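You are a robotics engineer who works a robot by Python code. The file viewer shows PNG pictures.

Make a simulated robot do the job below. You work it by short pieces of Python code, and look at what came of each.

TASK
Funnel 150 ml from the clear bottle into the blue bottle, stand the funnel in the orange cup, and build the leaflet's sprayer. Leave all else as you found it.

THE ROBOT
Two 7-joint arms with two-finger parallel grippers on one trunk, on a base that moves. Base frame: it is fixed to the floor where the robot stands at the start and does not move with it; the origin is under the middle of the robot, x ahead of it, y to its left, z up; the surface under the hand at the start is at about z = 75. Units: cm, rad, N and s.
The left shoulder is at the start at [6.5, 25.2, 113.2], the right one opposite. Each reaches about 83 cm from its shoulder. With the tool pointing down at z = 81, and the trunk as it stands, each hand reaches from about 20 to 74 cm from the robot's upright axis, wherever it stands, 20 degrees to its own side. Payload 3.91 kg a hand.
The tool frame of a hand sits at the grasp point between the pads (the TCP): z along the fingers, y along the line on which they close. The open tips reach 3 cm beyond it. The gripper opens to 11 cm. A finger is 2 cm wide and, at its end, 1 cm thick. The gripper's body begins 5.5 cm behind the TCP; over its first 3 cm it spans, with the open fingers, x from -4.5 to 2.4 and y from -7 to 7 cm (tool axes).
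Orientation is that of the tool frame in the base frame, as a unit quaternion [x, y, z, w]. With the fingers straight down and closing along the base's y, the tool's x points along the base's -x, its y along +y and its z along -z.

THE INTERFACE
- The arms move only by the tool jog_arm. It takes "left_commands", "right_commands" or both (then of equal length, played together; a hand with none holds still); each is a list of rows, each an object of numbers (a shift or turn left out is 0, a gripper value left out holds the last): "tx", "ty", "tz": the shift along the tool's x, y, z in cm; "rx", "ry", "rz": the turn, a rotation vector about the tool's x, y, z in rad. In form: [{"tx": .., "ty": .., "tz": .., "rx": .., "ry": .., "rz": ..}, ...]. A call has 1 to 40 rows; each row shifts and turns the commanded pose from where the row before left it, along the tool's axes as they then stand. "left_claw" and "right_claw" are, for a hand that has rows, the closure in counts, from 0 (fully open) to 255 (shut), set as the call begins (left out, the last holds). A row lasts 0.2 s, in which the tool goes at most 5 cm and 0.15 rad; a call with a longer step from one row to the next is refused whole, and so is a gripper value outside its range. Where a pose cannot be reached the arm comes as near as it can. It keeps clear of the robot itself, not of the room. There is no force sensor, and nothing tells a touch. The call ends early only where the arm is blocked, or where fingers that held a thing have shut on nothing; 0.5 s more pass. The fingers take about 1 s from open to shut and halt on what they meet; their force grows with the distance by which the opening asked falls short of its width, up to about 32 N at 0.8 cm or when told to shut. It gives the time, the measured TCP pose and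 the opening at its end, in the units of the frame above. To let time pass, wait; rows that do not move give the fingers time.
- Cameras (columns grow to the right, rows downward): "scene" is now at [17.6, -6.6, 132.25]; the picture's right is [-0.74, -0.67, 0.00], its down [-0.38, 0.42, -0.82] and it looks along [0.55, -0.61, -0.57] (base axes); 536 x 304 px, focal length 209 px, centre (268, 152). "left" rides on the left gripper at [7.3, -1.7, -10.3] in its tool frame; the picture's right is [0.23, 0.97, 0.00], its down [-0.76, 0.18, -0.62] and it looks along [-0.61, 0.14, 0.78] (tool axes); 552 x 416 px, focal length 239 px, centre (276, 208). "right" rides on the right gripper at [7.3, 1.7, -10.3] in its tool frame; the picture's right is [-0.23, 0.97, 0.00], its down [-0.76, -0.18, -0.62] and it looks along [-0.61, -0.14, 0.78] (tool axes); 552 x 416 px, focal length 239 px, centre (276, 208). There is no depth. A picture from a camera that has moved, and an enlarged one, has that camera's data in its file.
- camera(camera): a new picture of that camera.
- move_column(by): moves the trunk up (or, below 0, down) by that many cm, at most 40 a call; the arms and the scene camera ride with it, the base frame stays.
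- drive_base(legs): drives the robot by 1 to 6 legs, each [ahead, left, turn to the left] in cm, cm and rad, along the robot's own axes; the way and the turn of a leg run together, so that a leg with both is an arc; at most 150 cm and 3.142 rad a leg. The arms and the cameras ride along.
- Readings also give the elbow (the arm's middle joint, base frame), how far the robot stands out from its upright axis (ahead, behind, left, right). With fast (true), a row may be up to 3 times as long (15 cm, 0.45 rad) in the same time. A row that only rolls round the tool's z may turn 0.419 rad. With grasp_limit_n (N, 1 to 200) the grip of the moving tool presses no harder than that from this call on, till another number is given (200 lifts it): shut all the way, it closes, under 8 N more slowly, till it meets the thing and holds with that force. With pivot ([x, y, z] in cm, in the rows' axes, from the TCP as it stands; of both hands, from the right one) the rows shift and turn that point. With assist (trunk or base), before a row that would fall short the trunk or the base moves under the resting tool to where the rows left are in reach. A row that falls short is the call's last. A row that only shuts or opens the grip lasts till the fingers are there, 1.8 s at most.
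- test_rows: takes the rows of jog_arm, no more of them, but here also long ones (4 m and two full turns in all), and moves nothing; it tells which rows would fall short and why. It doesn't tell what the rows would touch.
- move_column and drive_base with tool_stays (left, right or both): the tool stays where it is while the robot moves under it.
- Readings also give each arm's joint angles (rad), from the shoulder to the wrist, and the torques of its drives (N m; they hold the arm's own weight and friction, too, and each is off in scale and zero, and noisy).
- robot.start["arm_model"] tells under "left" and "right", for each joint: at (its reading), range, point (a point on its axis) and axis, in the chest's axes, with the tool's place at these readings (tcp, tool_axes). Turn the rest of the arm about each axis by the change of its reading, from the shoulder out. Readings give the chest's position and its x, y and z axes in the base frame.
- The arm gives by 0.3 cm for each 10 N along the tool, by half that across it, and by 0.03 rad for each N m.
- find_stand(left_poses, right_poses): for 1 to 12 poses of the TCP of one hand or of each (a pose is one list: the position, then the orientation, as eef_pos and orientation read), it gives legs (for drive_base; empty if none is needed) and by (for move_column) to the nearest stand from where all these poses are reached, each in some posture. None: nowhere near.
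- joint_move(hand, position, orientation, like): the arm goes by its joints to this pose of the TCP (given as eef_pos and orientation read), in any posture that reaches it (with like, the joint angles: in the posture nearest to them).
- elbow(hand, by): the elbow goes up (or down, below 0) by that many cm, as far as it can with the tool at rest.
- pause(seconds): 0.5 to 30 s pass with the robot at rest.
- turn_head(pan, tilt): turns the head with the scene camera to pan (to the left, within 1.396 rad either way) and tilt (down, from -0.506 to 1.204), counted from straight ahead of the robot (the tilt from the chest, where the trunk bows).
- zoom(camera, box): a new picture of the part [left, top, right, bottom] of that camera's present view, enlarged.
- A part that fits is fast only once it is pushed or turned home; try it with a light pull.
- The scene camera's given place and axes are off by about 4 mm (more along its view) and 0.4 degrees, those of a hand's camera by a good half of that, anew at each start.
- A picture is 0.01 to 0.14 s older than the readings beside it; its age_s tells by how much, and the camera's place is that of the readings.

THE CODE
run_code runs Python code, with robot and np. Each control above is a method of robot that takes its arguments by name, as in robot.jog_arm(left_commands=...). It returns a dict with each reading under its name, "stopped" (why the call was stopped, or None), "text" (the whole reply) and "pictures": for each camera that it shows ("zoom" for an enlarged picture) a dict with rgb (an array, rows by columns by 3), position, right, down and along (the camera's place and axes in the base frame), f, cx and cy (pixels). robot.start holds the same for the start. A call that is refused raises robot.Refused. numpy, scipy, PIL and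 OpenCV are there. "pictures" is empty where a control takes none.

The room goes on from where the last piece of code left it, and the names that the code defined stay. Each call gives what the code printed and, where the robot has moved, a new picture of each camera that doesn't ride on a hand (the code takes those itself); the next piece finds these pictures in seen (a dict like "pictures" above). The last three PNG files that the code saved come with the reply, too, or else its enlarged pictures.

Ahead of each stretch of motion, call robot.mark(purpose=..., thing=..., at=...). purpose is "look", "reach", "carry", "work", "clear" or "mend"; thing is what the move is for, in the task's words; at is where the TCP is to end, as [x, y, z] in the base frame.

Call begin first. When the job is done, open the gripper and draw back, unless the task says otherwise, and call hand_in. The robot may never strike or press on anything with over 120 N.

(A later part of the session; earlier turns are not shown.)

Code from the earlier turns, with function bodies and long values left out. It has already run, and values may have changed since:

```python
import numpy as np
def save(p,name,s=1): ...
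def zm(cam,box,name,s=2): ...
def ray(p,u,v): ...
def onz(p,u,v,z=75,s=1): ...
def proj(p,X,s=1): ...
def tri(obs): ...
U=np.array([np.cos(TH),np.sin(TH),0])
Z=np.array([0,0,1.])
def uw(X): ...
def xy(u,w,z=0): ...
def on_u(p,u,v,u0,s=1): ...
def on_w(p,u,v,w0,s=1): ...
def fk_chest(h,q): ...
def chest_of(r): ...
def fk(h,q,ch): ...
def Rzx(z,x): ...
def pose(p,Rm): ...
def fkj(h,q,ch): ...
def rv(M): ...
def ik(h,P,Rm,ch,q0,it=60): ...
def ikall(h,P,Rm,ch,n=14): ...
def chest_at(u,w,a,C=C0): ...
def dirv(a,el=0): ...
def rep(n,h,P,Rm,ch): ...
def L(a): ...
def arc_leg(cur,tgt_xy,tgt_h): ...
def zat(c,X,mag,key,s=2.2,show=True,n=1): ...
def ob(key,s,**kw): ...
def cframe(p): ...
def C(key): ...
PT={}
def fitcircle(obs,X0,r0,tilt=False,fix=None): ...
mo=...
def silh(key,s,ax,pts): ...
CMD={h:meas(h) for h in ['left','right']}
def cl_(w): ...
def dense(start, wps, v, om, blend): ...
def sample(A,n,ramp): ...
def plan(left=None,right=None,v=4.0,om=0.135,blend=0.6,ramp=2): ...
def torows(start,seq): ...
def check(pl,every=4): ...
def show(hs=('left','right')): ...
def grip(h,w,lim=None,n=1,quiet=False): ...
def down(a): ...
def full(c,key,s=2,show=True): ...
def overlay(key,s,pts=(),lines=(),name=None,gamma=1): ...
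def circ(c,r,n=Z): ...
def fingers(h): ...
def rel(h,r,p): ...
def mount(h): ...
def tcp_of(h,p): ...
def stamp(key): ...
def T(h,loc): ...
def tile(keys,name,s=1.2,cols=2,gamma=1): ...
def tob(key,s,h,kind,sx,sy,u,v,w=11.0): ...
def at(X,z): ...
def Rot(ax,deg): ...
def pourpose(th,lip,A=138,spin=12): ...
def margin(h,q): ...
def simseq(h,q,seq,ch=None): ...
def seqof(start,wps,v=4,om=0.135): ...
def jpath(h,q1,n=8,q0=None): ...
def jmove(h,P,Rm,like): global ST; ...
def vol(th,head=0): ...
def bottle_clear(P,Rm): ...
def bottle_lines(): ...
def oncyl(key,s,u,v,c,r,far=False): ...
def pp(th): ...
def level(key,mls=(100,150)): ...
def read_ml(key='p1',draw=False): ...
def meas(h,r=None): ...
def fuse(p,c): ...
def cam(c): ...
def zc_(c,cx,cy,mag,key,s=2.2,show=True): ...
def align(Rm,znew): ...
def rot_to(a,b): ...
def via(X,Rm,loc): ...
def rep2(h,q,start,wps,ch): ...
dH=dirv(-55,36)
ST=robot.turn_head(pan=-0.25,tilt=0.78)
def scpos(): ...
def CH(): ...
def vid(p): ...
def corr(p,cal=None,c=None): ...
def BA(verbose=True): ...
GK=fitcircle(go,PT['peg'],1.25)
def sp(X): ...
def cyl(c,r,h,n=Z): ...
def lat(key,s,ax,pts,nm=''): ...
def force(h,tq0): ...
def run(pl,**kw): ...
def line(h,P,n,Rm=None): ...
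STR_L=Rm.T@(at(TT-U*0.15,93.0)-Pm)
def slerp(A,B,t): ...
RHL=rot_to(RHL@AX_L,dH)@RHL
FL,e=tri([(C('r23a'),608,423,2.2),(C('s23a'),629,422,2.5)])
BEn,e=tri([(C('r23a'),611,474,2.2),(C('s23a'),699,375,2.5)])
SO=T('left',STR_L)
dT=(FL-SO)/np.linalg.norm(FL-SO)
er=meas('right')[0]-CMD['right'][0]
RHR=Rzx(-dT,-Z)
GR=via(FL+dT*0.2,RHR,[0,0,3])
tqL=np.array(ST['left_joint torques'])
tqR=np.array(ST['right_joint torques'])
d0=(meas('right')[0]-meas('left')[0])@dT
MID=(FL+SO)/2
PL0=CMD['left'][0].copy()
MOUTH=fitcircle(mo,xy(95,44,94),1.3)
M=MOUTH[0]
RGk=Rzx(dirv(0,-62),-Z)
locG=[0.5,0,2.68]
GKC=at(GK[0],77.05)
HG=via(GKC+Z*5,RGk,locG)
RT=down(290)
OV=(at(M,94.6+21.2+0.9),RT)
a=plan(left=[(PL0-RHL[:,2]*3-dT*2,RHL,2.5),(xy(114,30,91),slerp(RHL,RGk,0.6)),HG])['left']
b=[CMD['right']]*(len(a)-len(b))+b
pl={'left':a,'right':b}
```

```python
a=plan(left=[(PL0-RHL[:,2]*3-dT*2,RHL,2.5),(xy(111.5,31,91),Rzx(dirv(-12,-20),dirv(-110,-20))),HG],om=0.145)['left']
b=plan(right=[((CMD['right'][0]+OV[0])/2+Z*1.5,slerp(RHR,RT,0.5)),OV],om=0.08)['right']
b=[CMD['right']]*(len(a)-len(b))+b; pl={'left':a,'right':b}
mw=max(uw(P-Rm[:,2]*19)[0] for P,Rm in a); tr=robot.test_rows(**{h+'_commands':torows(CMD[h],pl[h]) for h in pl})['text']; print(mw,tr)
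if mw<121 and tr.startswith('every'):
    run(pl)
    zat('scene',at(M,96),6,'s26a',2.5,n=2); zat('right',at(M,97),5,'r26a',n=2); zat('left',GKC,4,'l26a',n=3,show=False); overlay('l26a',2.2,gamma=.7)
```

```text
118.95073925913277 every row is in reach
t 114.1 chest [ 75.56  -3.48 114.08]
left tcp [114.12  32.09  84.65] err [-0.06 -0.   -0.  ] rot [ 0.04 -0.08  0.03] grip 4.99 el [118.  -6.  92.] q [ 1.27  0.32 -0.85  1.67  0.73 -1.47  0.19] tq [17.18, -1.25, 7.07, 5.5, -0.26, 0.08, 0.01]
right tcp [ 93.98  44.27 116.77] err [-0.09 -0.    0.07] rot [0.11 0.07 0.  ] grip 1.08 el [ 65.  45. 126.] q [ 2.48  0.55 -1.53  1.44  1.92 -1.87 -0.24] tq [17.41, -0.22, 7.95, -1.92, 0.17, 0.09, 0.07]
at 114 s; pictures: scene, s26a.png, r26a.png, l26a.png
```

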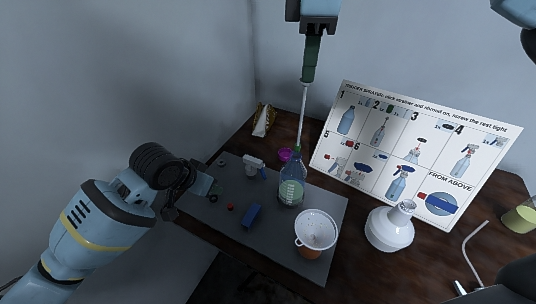

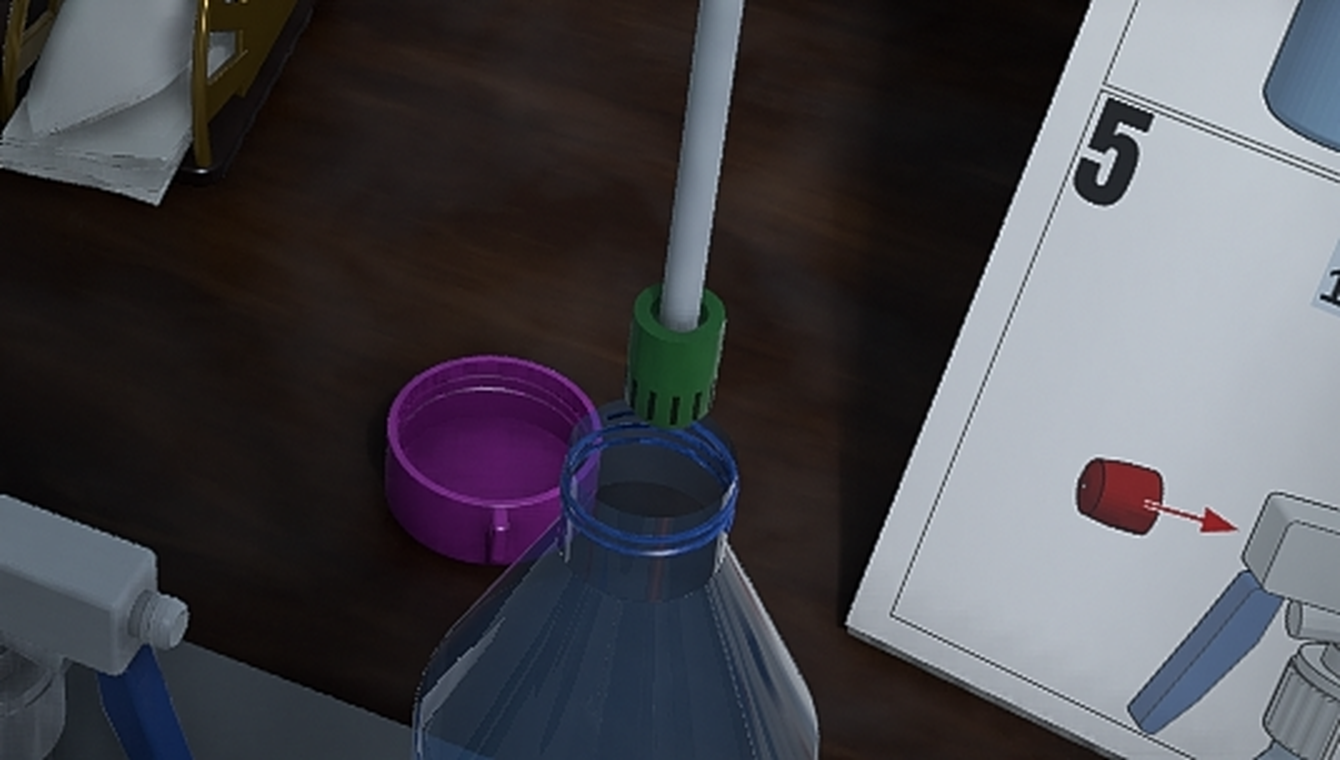

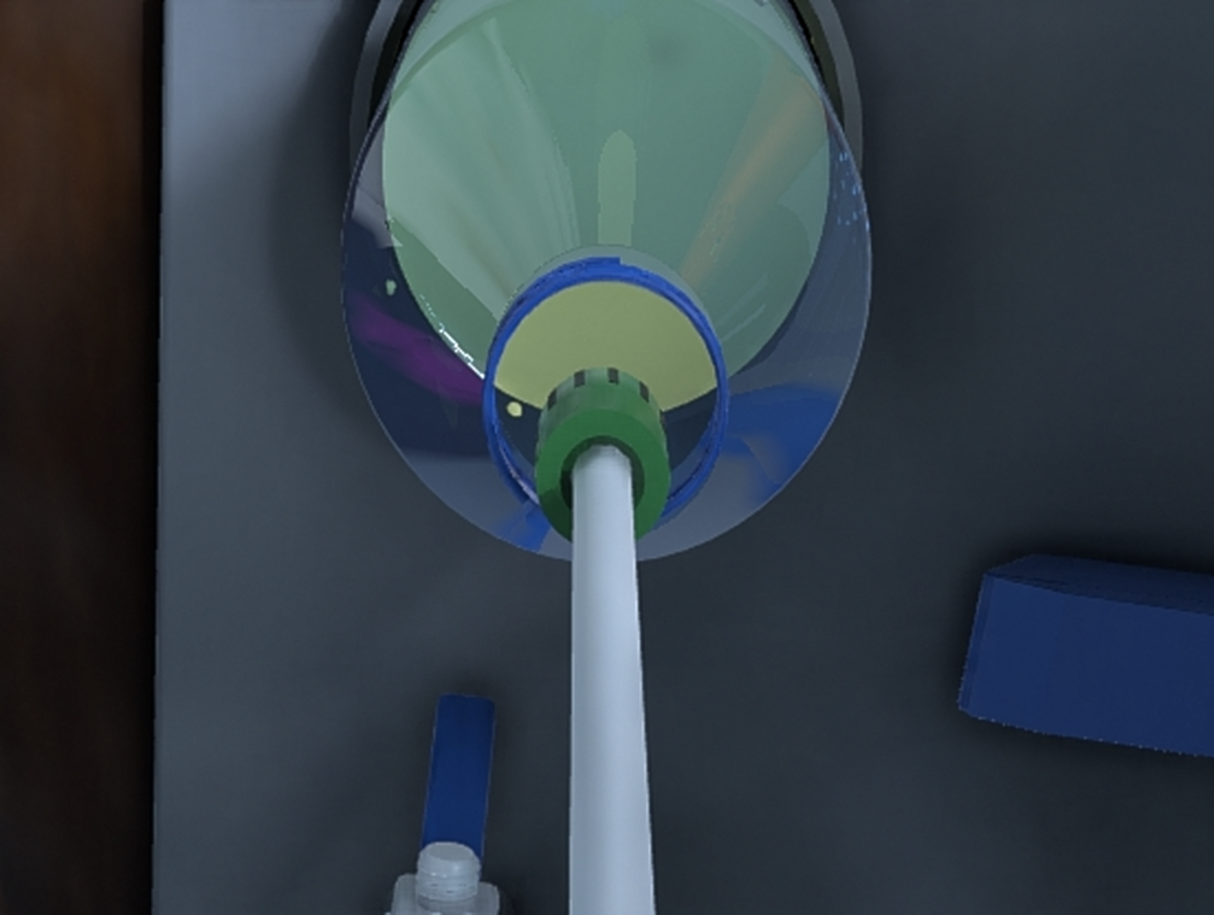

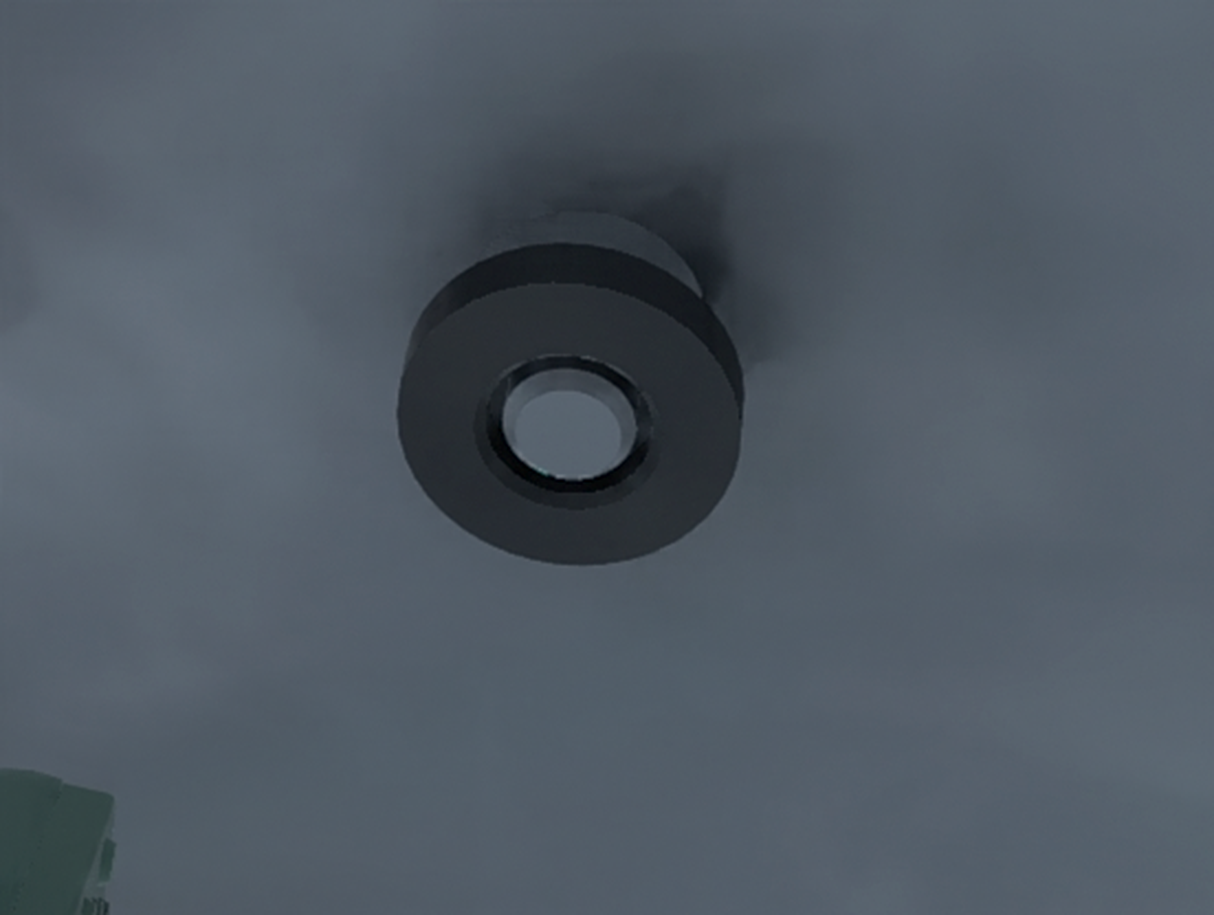

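```python
ob('l26a',2.2,peg=(568,434)); ob('s26a',2.5,arr5=(1239,531),lfc=(890,615))
a1=lat('s26a',2.5,M,[(560,482),(740,490)],'neck'); a2=lat('s26a',2.5,M,[(625,390),(716,395)],'str')
b1=lat('r26a',2.2,M,[(483,400),(729,400)],'neck'); b2=lat('r26a',2.2,M,[(534,478),(671,478)],'str')
dM=np.r_[np.linalg.solve([a1[0][:2],b1[0][:2]],[a1[1],b1[1]]),0]; dS=np.r_[np.linalg.solve([a1[0][:2],b1[0][:2]],[a2[1],b2[1]]),0]; print(uw(M+dM),uw(M+dS))
M2=M+dM
run(plan(right=[(at(M2+U*0.12,115.6),RT,1.0),(at(M2+U*0.05,101),RT,3.0),(at(M2+U*0.05,98.75),RT,1.2)]))
zat('scene',at(M,95),6,'s27a',2.5,n=2); zat('right',at(M,95),5,'r27a',n=2)
```

```text
s26a neck dir [ 0.96 -0.28] z [93.88 94.23] mid 0.078 r 1.447
s26a str dir [ 0.96 -0.28] z [96.08 96.23] mid -0.056 r 0.711
r26a neck dir [-0.12 -0.99] z [95.51 95.45] mid -0.037 r 1.388
r26a str dir [-0.12 -0.99] z [97.95 97.87] mid -0.074 r 0.716
[94.15 44.29 94.64] [94.03 44.35 94.64]
t 116.5 chest [ 75.57  -3.45 114.05]
right tcp [94.19 44.24 98.65] err [-0.02 -0.05 -0.1 ] rot [0.18 0.21 0.02] grip 1.07 el [ 63.  47. 118.] q [ 2.24  0.64 -1.71  1.68  1.73 -1.53 -0.16] tq [18.16, 0.22, 8.58, -1.03, 0.15, 0.05, 0.13]
at 117 s; pictures: scene, s27a.png, r27a.png
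```

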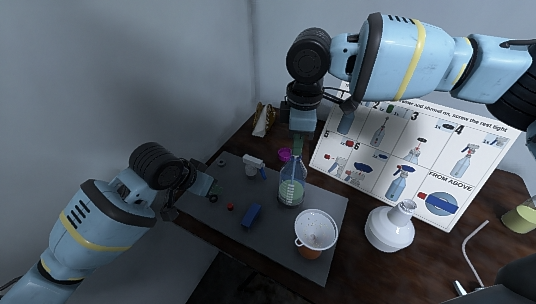

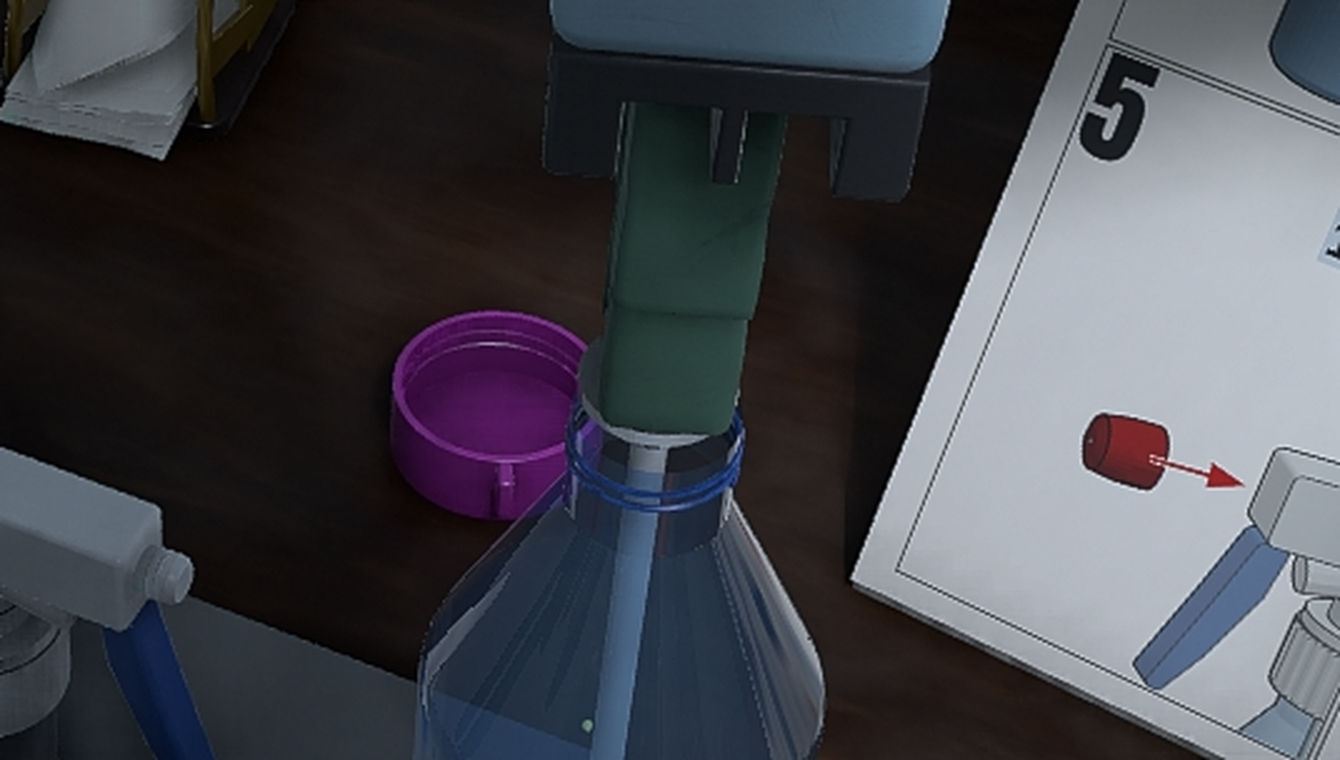

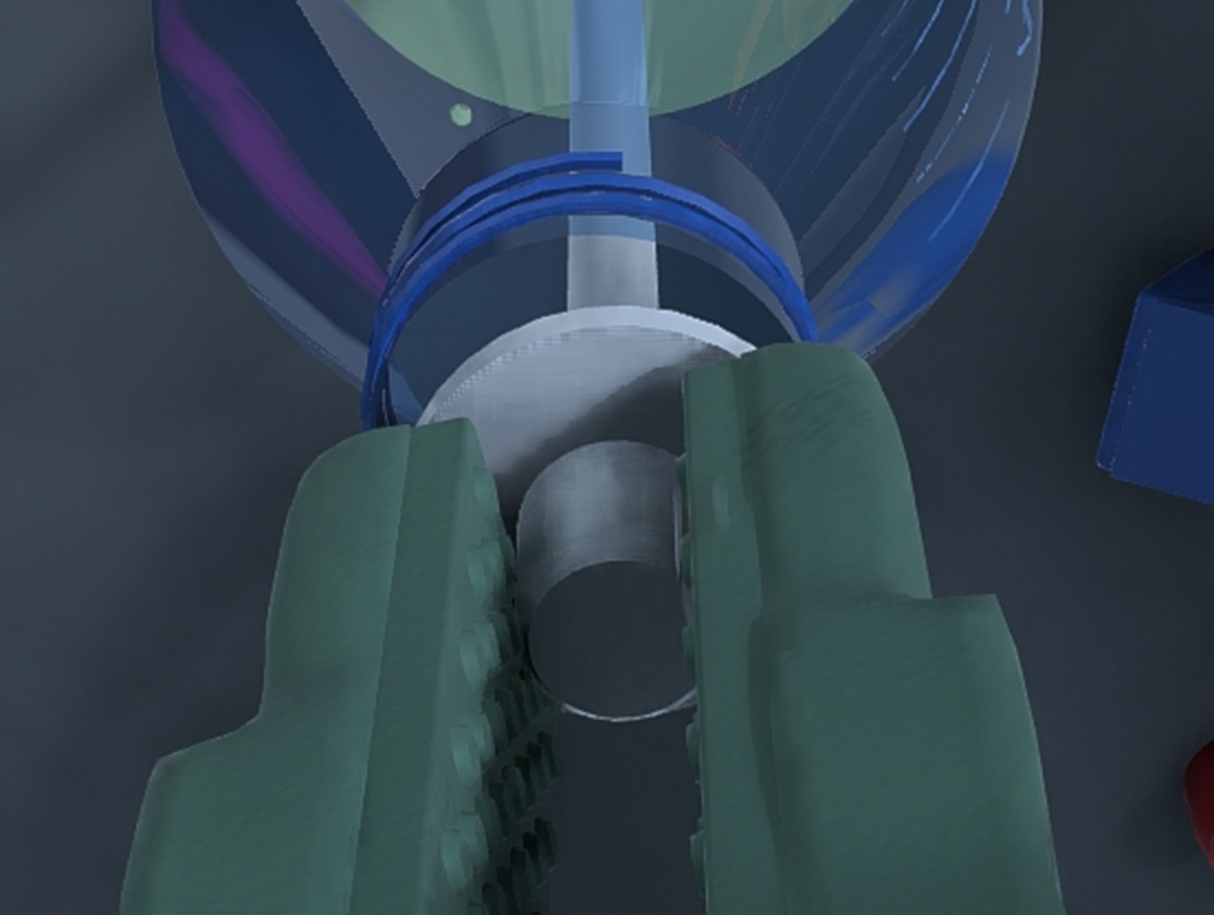

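```python
a1=lat('s27a',2.5,M,[(566,436),(746,445)],'neck'); a2=lat('s27a',2.5,M,[(630,457),(666,461)],'tube')
b1=lat('r27a',2.2,M,[(152,10),(1041,10)],'body'); b2=lat('r27a',2.2,M,[(568,280),(657,280)],'tube')
rim=fitcircle([('r27a',2.2,[(612,234),(560,240),(660,238),(720,259),(775,301),(450,298),(400,380)]),('s26a',2.5,[(566,455),(600,412),(738,465),(650,521)])],M2,1.3)
print('flange under',uw(oncyl('r27a',2.2,612,307,T('right',[0,0,3.2]),1.3)))
tqR=np.array(ST['right_joint torques']); P=CMD['right'][0]+a1[0]*(a1[1]-a2[1])+b2[0]*((rim[0]-M)@b2[0]-b2[1])*0.5
run({'right':line('right',at(P,98.0),4)}); print(force('right',tqR))
zat('scene',at(M,86),4.3,'s28a',2.5,n=2); zat('right',at(M,95),5,'r28a',n=2)
```

```text
s27a neck dir [ 0.96 -0.28] z [93.91 94.24] mid 0.076 r 1.446
s27a tube dir [ 0.96 -0.28] z [93.56 93.57] mid 0.157 r 0.294
r27a body dir [-0.13 -0.99] z [91.59 91.3 ] mid -0.081 r 3.253
r27a tube dir [-0.13 -0.99] z [92.47 92.48] mid 0.012 r 0.294
circle [94.17 44.24 94.58] r 1.35 n [0. 0. 1.] rms 0.019
flange under [92.91 44.41 95.37]
t 117.6 chest [ 75.56  -3.45 114.05]
right tcp [94.04 44.49 98.05] err [-0.08  0.17  0.05] rot [ 0.16  0.23 -0.01] grip 1.07 el [ 63.  47. 118.] q [ 2.23  0.64 -1.71  1.68  1.72 -1.52 -0.17] tq [17.47, -0.01, 8.48, -1.06, 0.18, 0.02, 0.09]
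[0.08 0.15 0.7 ]
at 118 s; pictures: scene, s28a.png, r28a.png
```

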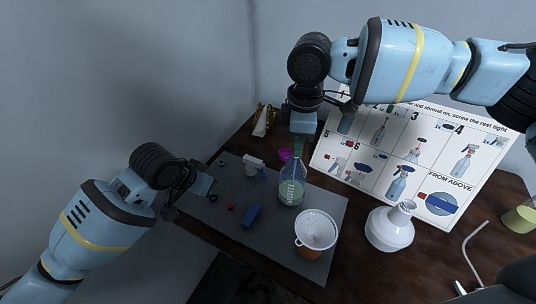

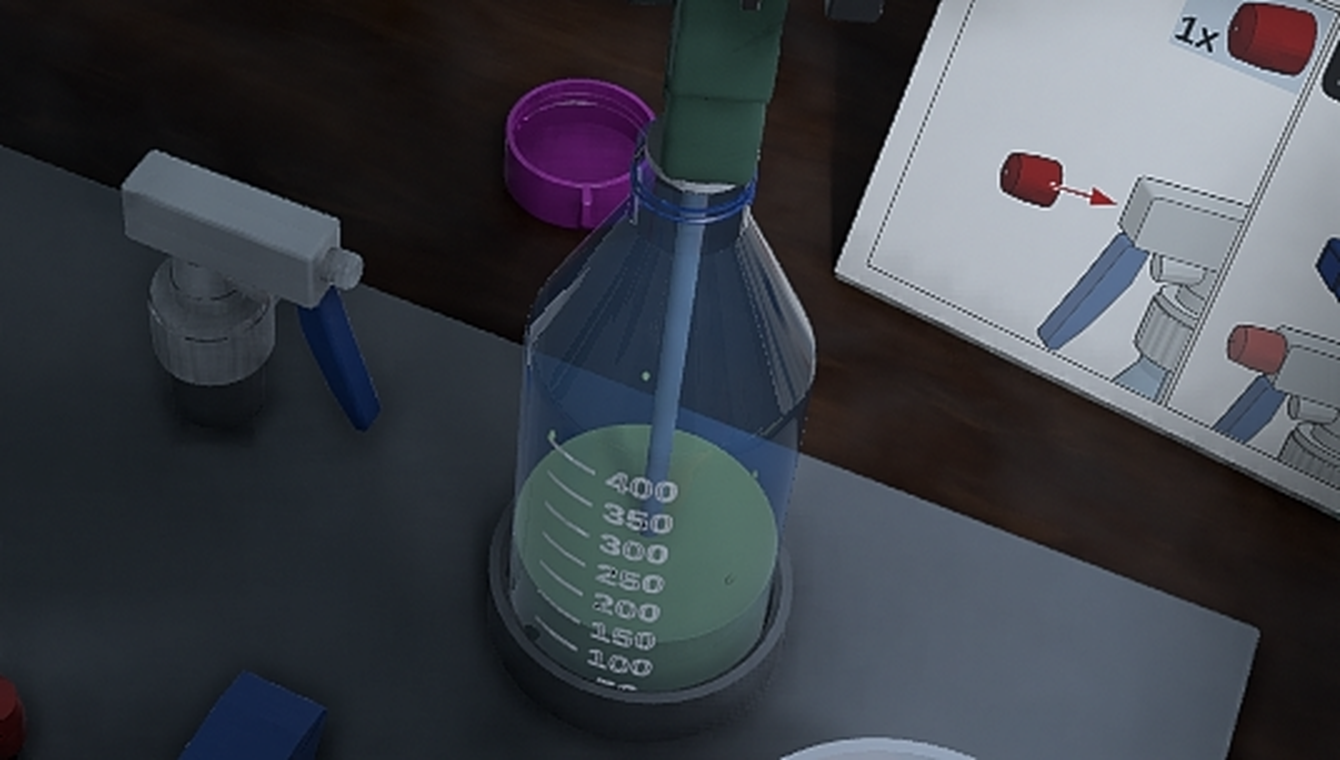

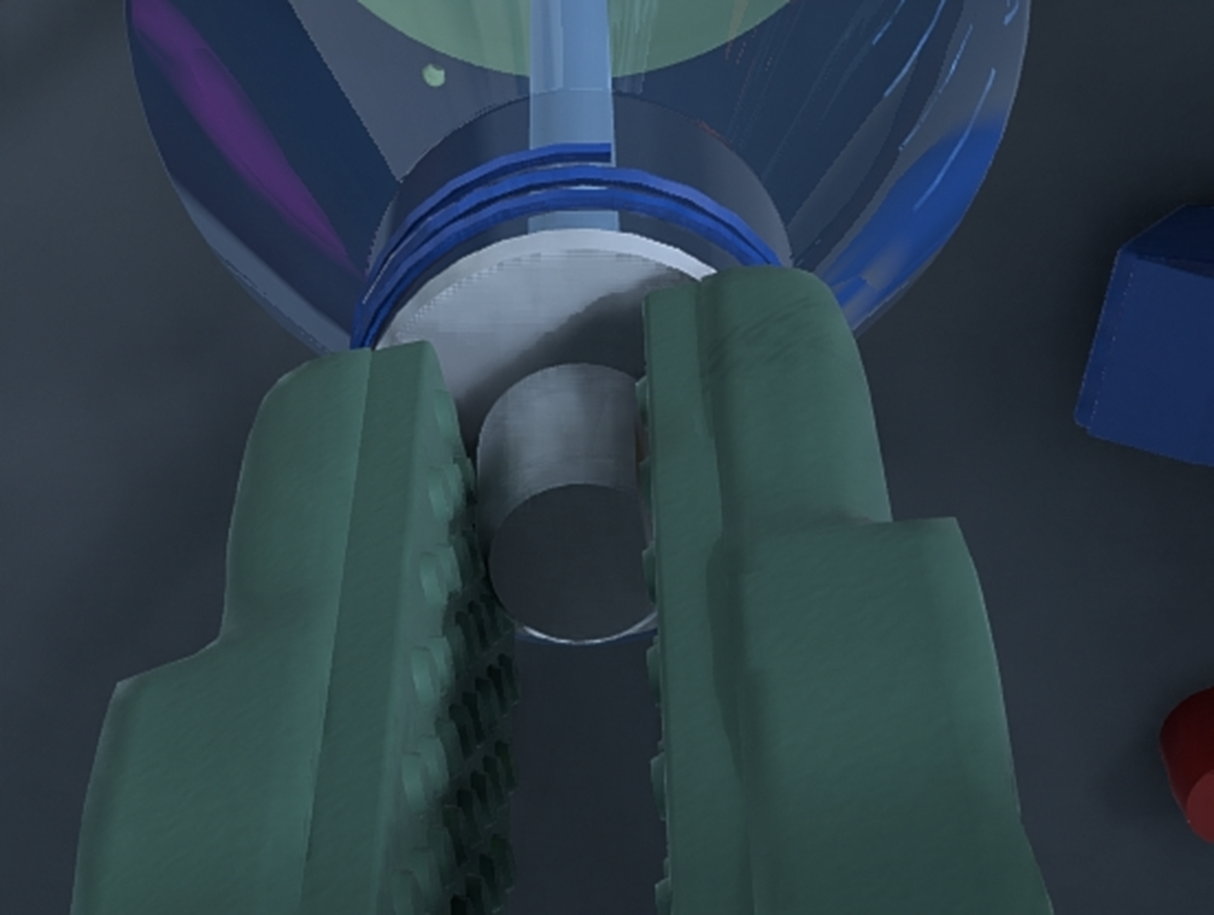

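```python
robot.mark(purpose='work',thing='tube with strainer',at=L(at(M2,97.9)))
P=CMD['right'][0]+xy(0.05,-0.05)
for z in (97.7,97.45,97.2):
    run({'right':line('right',at(P,z),2)},quiet=True); Fc=force('right',tqR); print(z,uw(meas('right')[0]),Fc)
    if Fc[2]>5: break
zat('scene',at(M,94),6,'s29a',2.5,n=2); zat('right',at(M,95),5,'r29a',n=2)
```

```text
97.7 [94.06 44.43 98.05] [-1.13  0.39  6.29]
at 118 s; pictures: scene, s29a.png, r29a.png
```

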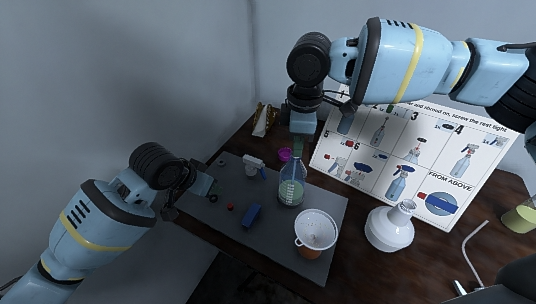

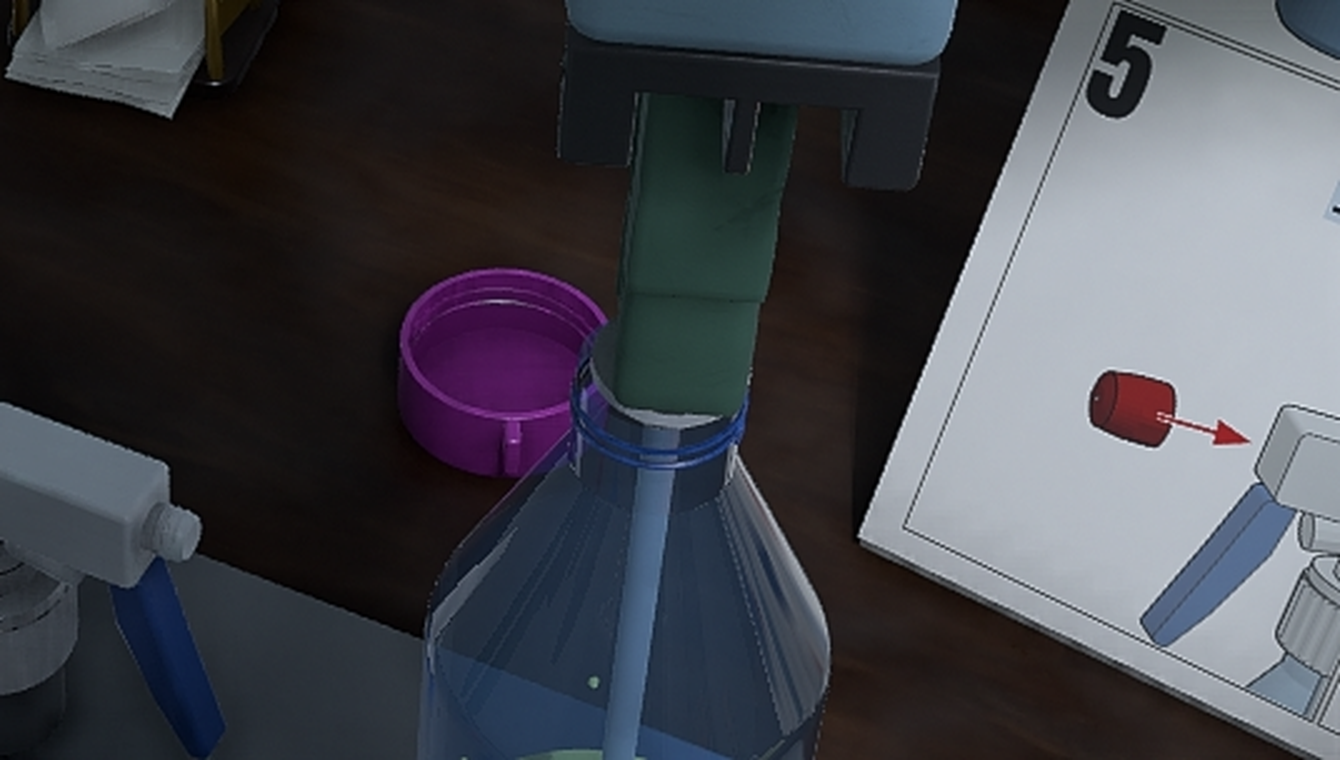

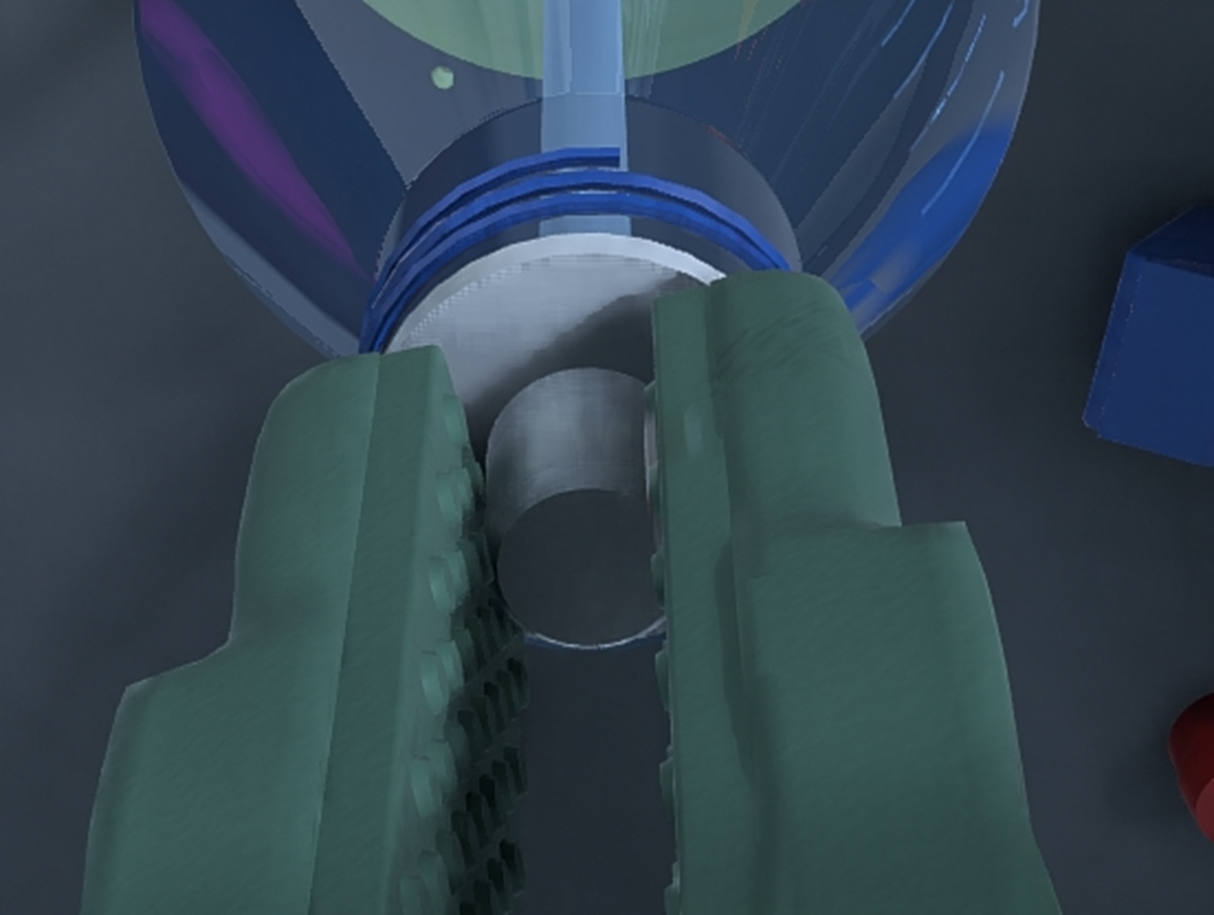

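```python
g2=fitcircle([('l26a',2.2,[(397,412),(425,335),(490,293),(560,283),(650,303),(715,355),(742,425),(715,510),(650,554),(580,566),(490,545),(420,483)])],GK[0],1.3,fix={2:77.25})
GKC=at(g2[0],77.05); el=meas('left')[0]-CMD['left'][0]; GG=via(GKC-at(el,0),RGk,locG)
WR=(xy(85,48.5,104),Rzx(dirv(108,-70),-Z))
robot.mark(purpose='clear',thing='tube with strainer',at=L(WR[0]))
run({'right':line('right',at(P,97.95),1)*3},gr=5.0,quiet=True)
robot.mark(purpose='reach',thing='gasket',at=L(GG[0]))
run(plan(right=[(at(P,101),RT,2.0),WR],left=[GG]))
zat('left',GKC,4,'l30a',n=2,show=False); overlay('l30a',2.2,gamma=.7,lines=[circ(T('left',locG)+Z*.2,1.3)[k:k+2] for k in range(0,48,4)])
zat('right',at(M,95),6,'r30a',n=2); zat('scene',at(M,94),6,'s30a',2.5,n=2)
```

```text
circle [114.16  32.87  77.25] r 1.304 n [0. 0. 1.] rms 0.006
t 120.5 chest [ 75.58  -3.46 114.05]
left tcp [114.22  32.09  79.67] err [-0.05  0.04  0.02] rot [ 0.08 -0.05 -0.02] grip 4.99 el [117.  -7.  90.] q [ 1.21  0.32 -0.88  1.6   0.68 -1.36  0.16] tq [15.82, -2.03, 6.86, 5.8, -0.36, 0.21, 0.0]
right tcp [ 85.    48.57 103.91] err [-0.    0.07 -0.09] rot [0.12 0.16 0.29] grip 5.01 el [ 49.  46. 116.] q [ 2.22  1.08 -1.52  1.88  1.83 -1.4  -0.36] tq [14.08, -1.99, 8.8, -1.32, 0.35, 0.26, 0.08]
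at 121 s; pictures: scene, l30a.png, r30a.png, s30a.png
```

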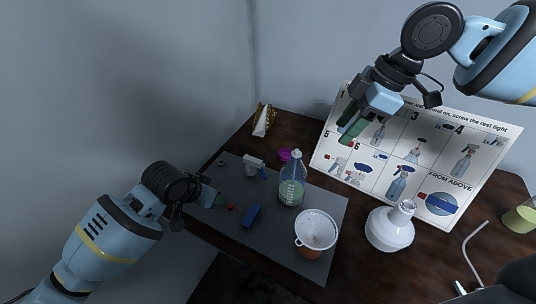

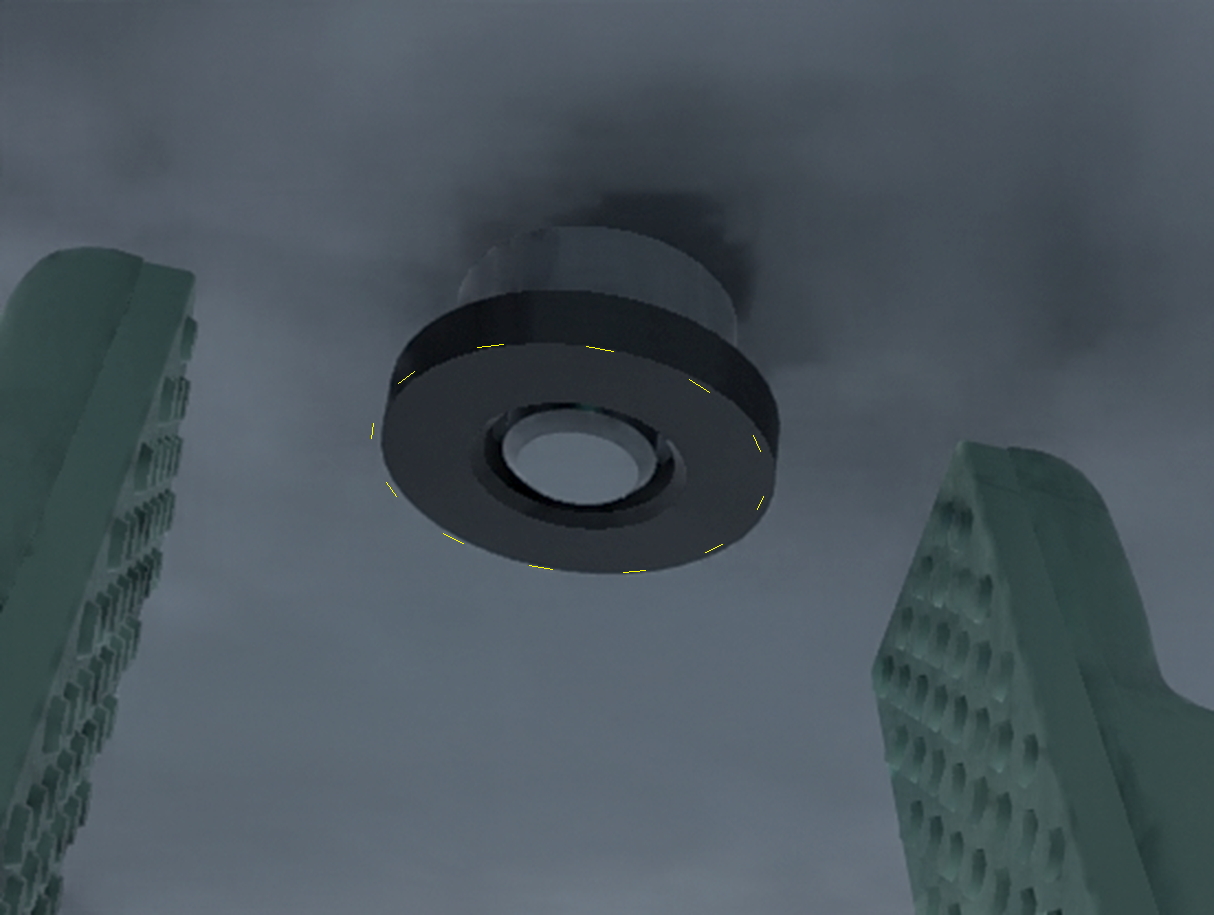

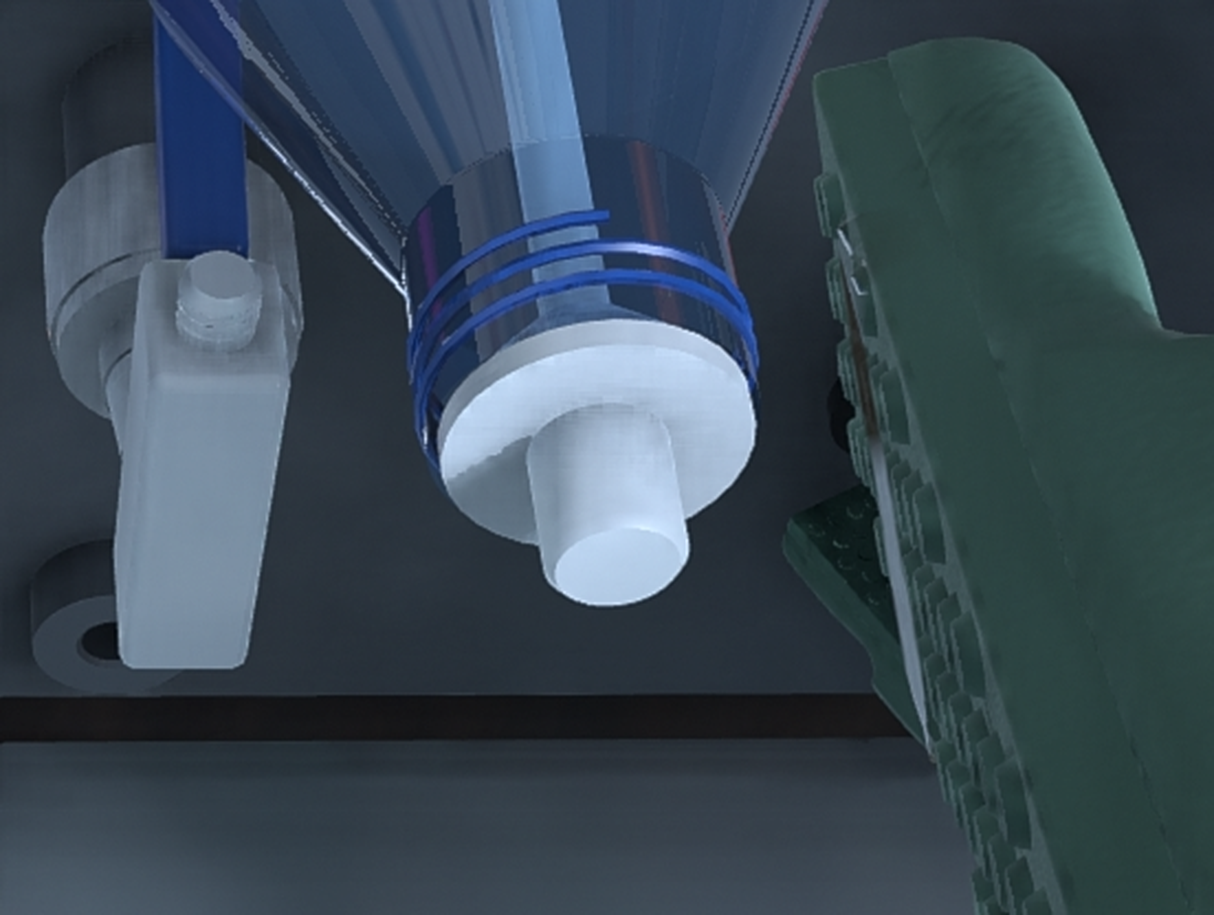

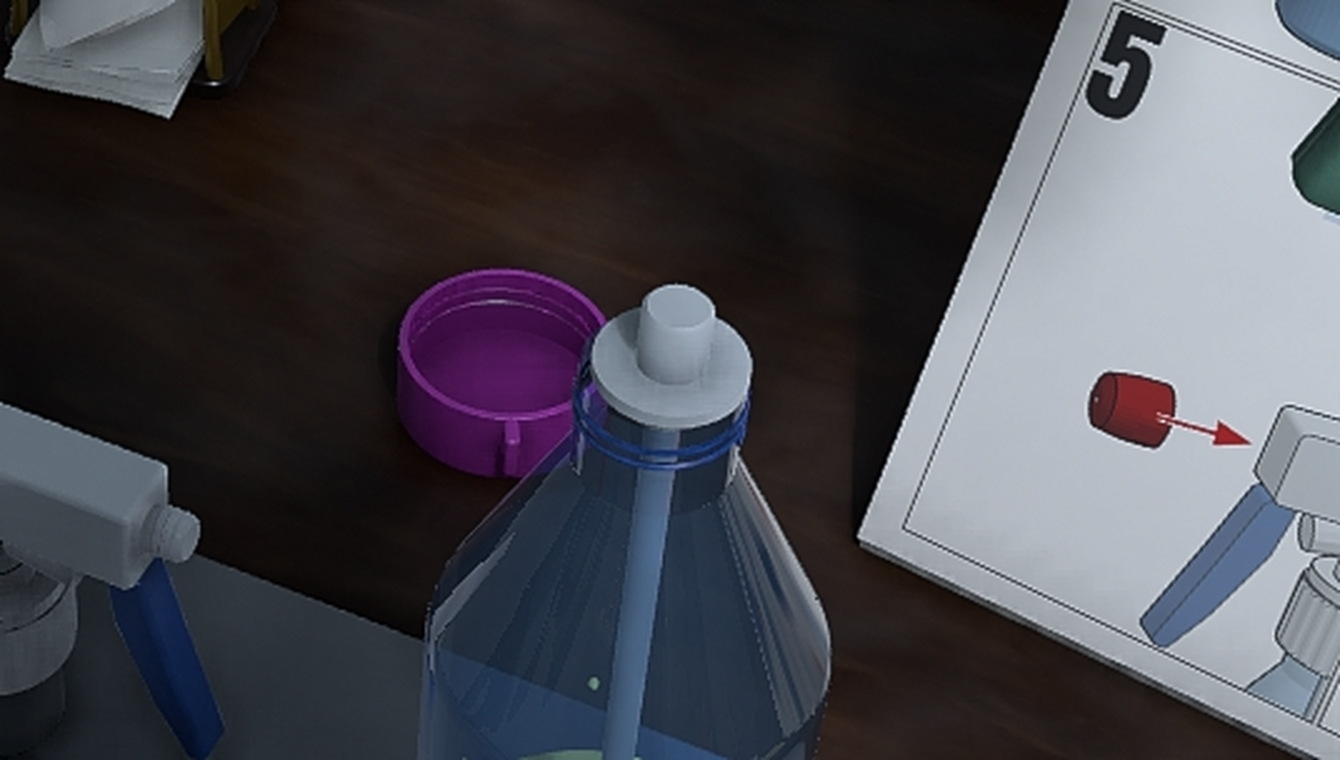

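```python
ob('r30a',2.2,boss=(618,565),spig=(219,275)); ob('s30a',2.5,boss=(678,306),spig=(186,536)); ob('l30a',2.2,peg=(577,468))
BA(['boss','spig','noz','peg']); BT=PT['boss'].copy()
run({'left':line('left',GG[0]+U*0.06,1)},quiet=True); grip('left',0,lim=12)
RGp=Rzx(dirv(-22,-62),-Z); PGk=via(BT+Z*0.7,RGp,locG)
robot.mark(purpose='carry',thing='gasket',at=L(PGk[0]-Z*1.3))
pl=plan(left=[(CMD['left'][0]+Z*3,RGk,1.5),via(xy(103,37.5,96),slerp(RGk,RGp,0.6),locG),via(BT+Z*2.6,RGp,locG),PGk+(1.2,)]); check(pl,4)
run(pl)
zat('left',BT,5,'l31a',n=2,show=False); overlay('l31a',2.2,gamma=.7)
zat('right',BT,6,'r31a',n=2,show=False); overlay('r31a',2.2,gamma=.7); zat('scene',BT,6,'s31a',2.5,n=2)
```

```text
scene [ 0.1  -0.2   0.42] [0.11 0.03 0.1 ] sd [0.09 0.09 0.08] [0.08 0.07 0.06]
left [0.24 0.04 0.58] [ 0.    0.18 -0.07] sd [0.02 0.03 0.05] [0.07 0.06 0.04]
right [-0.02 -0.05  0.06] [ 0.02  0.   -0.07] sd [0.02 0.03 0.05] [0.07 0.06 0.05]
GP [ 0.98  0.1   2.98  2.35  4.6   2.53 -6.47]
noz [108.2   32.89  77.95] sd [0.05 0.05 0.07] res [0.3 0.2 1.1 0.8 0.8 0.9]
peg [114.2   32.87  77.25] sd [0.03 0.04 0.05] res [0.3 0.8 1.3 0.8 0.9 0.2 0.2 0.4]
shFR [99.96 29.48 78.17] sd [0.04 0.04 0.08] res [5.2 1.1 1.6]
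spig [103.94  45.93  83.94] sd [0.04 0.05 0.06] res [0.3 1.6 1.8 0.8 1.2]
blD [52.98 56.17 80.36] sd [0.04 0.08 0.1 ] res [0.2 1.4 3.2]
boss [94.13 44.4  95.99] sd [0.04 0.04 0.05] res [0.4 0.6]
tool res [0.2 0.7 0.4 1.2 0.2 0.6 1.1 0.7 0.6 0.4 2.1 0.8 0.6 0.5 0.6 0.7 1.  0.5
 0.5 0.4 0.8 0.5 0.5 0.6 0.2 0.4 0.8 1.7]
view rms 0.37 rms 1.11
t 123.4 chest [ 75.57  -3.45 114.05]
left tcp [114.23  32.07  79.63] err [-0.09  0.02 -0.02] rot [ 0.05 -0.08  0.01] grip 2.56 el [117.  -7.  90.] q [ 1.21  0.32 -0.88  1.6   0.69 -1.36  0.15] tq [15.54, -1.47, 6.9, 5.47, -0.24, 0.23, -0.04]
left 14 rows
   3 tcp [112.3  32.9  85.5] wr [113.  24. 102.] el [118.  -5.  92.] [ 1.29  0.29 -0.87  1.68  0.73 -1.49  0.19]
   7 tcp [103.8  36.6  97.4] wr [106.  28. 114.] el [115.   3.  98.] [ 1.51  0.07 -0.86  1.66  0.86 -1.71  0.21]
   11 tcp [ 94.6  43.5 100.3] wr [ 98.  35. 117.] el [109.  10. 103.] [ 1.66 -0.21 -0.92  1.32  0.88 -1.63  0.1 ]
   13 tcp [94.4 43.6 99.3] wr [ 98.  35. 116.] el [109.  10. 102.] [ 1.64 -0.21 -0.93  1.32  0.87 -1.61  0.09]
every row is in reach
t 126.6 chest [ 75.43  -3.62 114.12]
left tcp [94.36 43.71 99.24] err [-0.08  0.06 -0.06] rot [ 0.14  0.14 -0.15] grip 2.56 el [109.  10. 102.] q [ 1.64 -0.21 -0.93  1.31  0.87 -1.61  0.09] tq [17.29, -5.18, 7.0, 4.85, -0.23, 0.16, 0.01]
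at 127 s; pictures: scene, l31a.png, r31a.png, s31a.png
```

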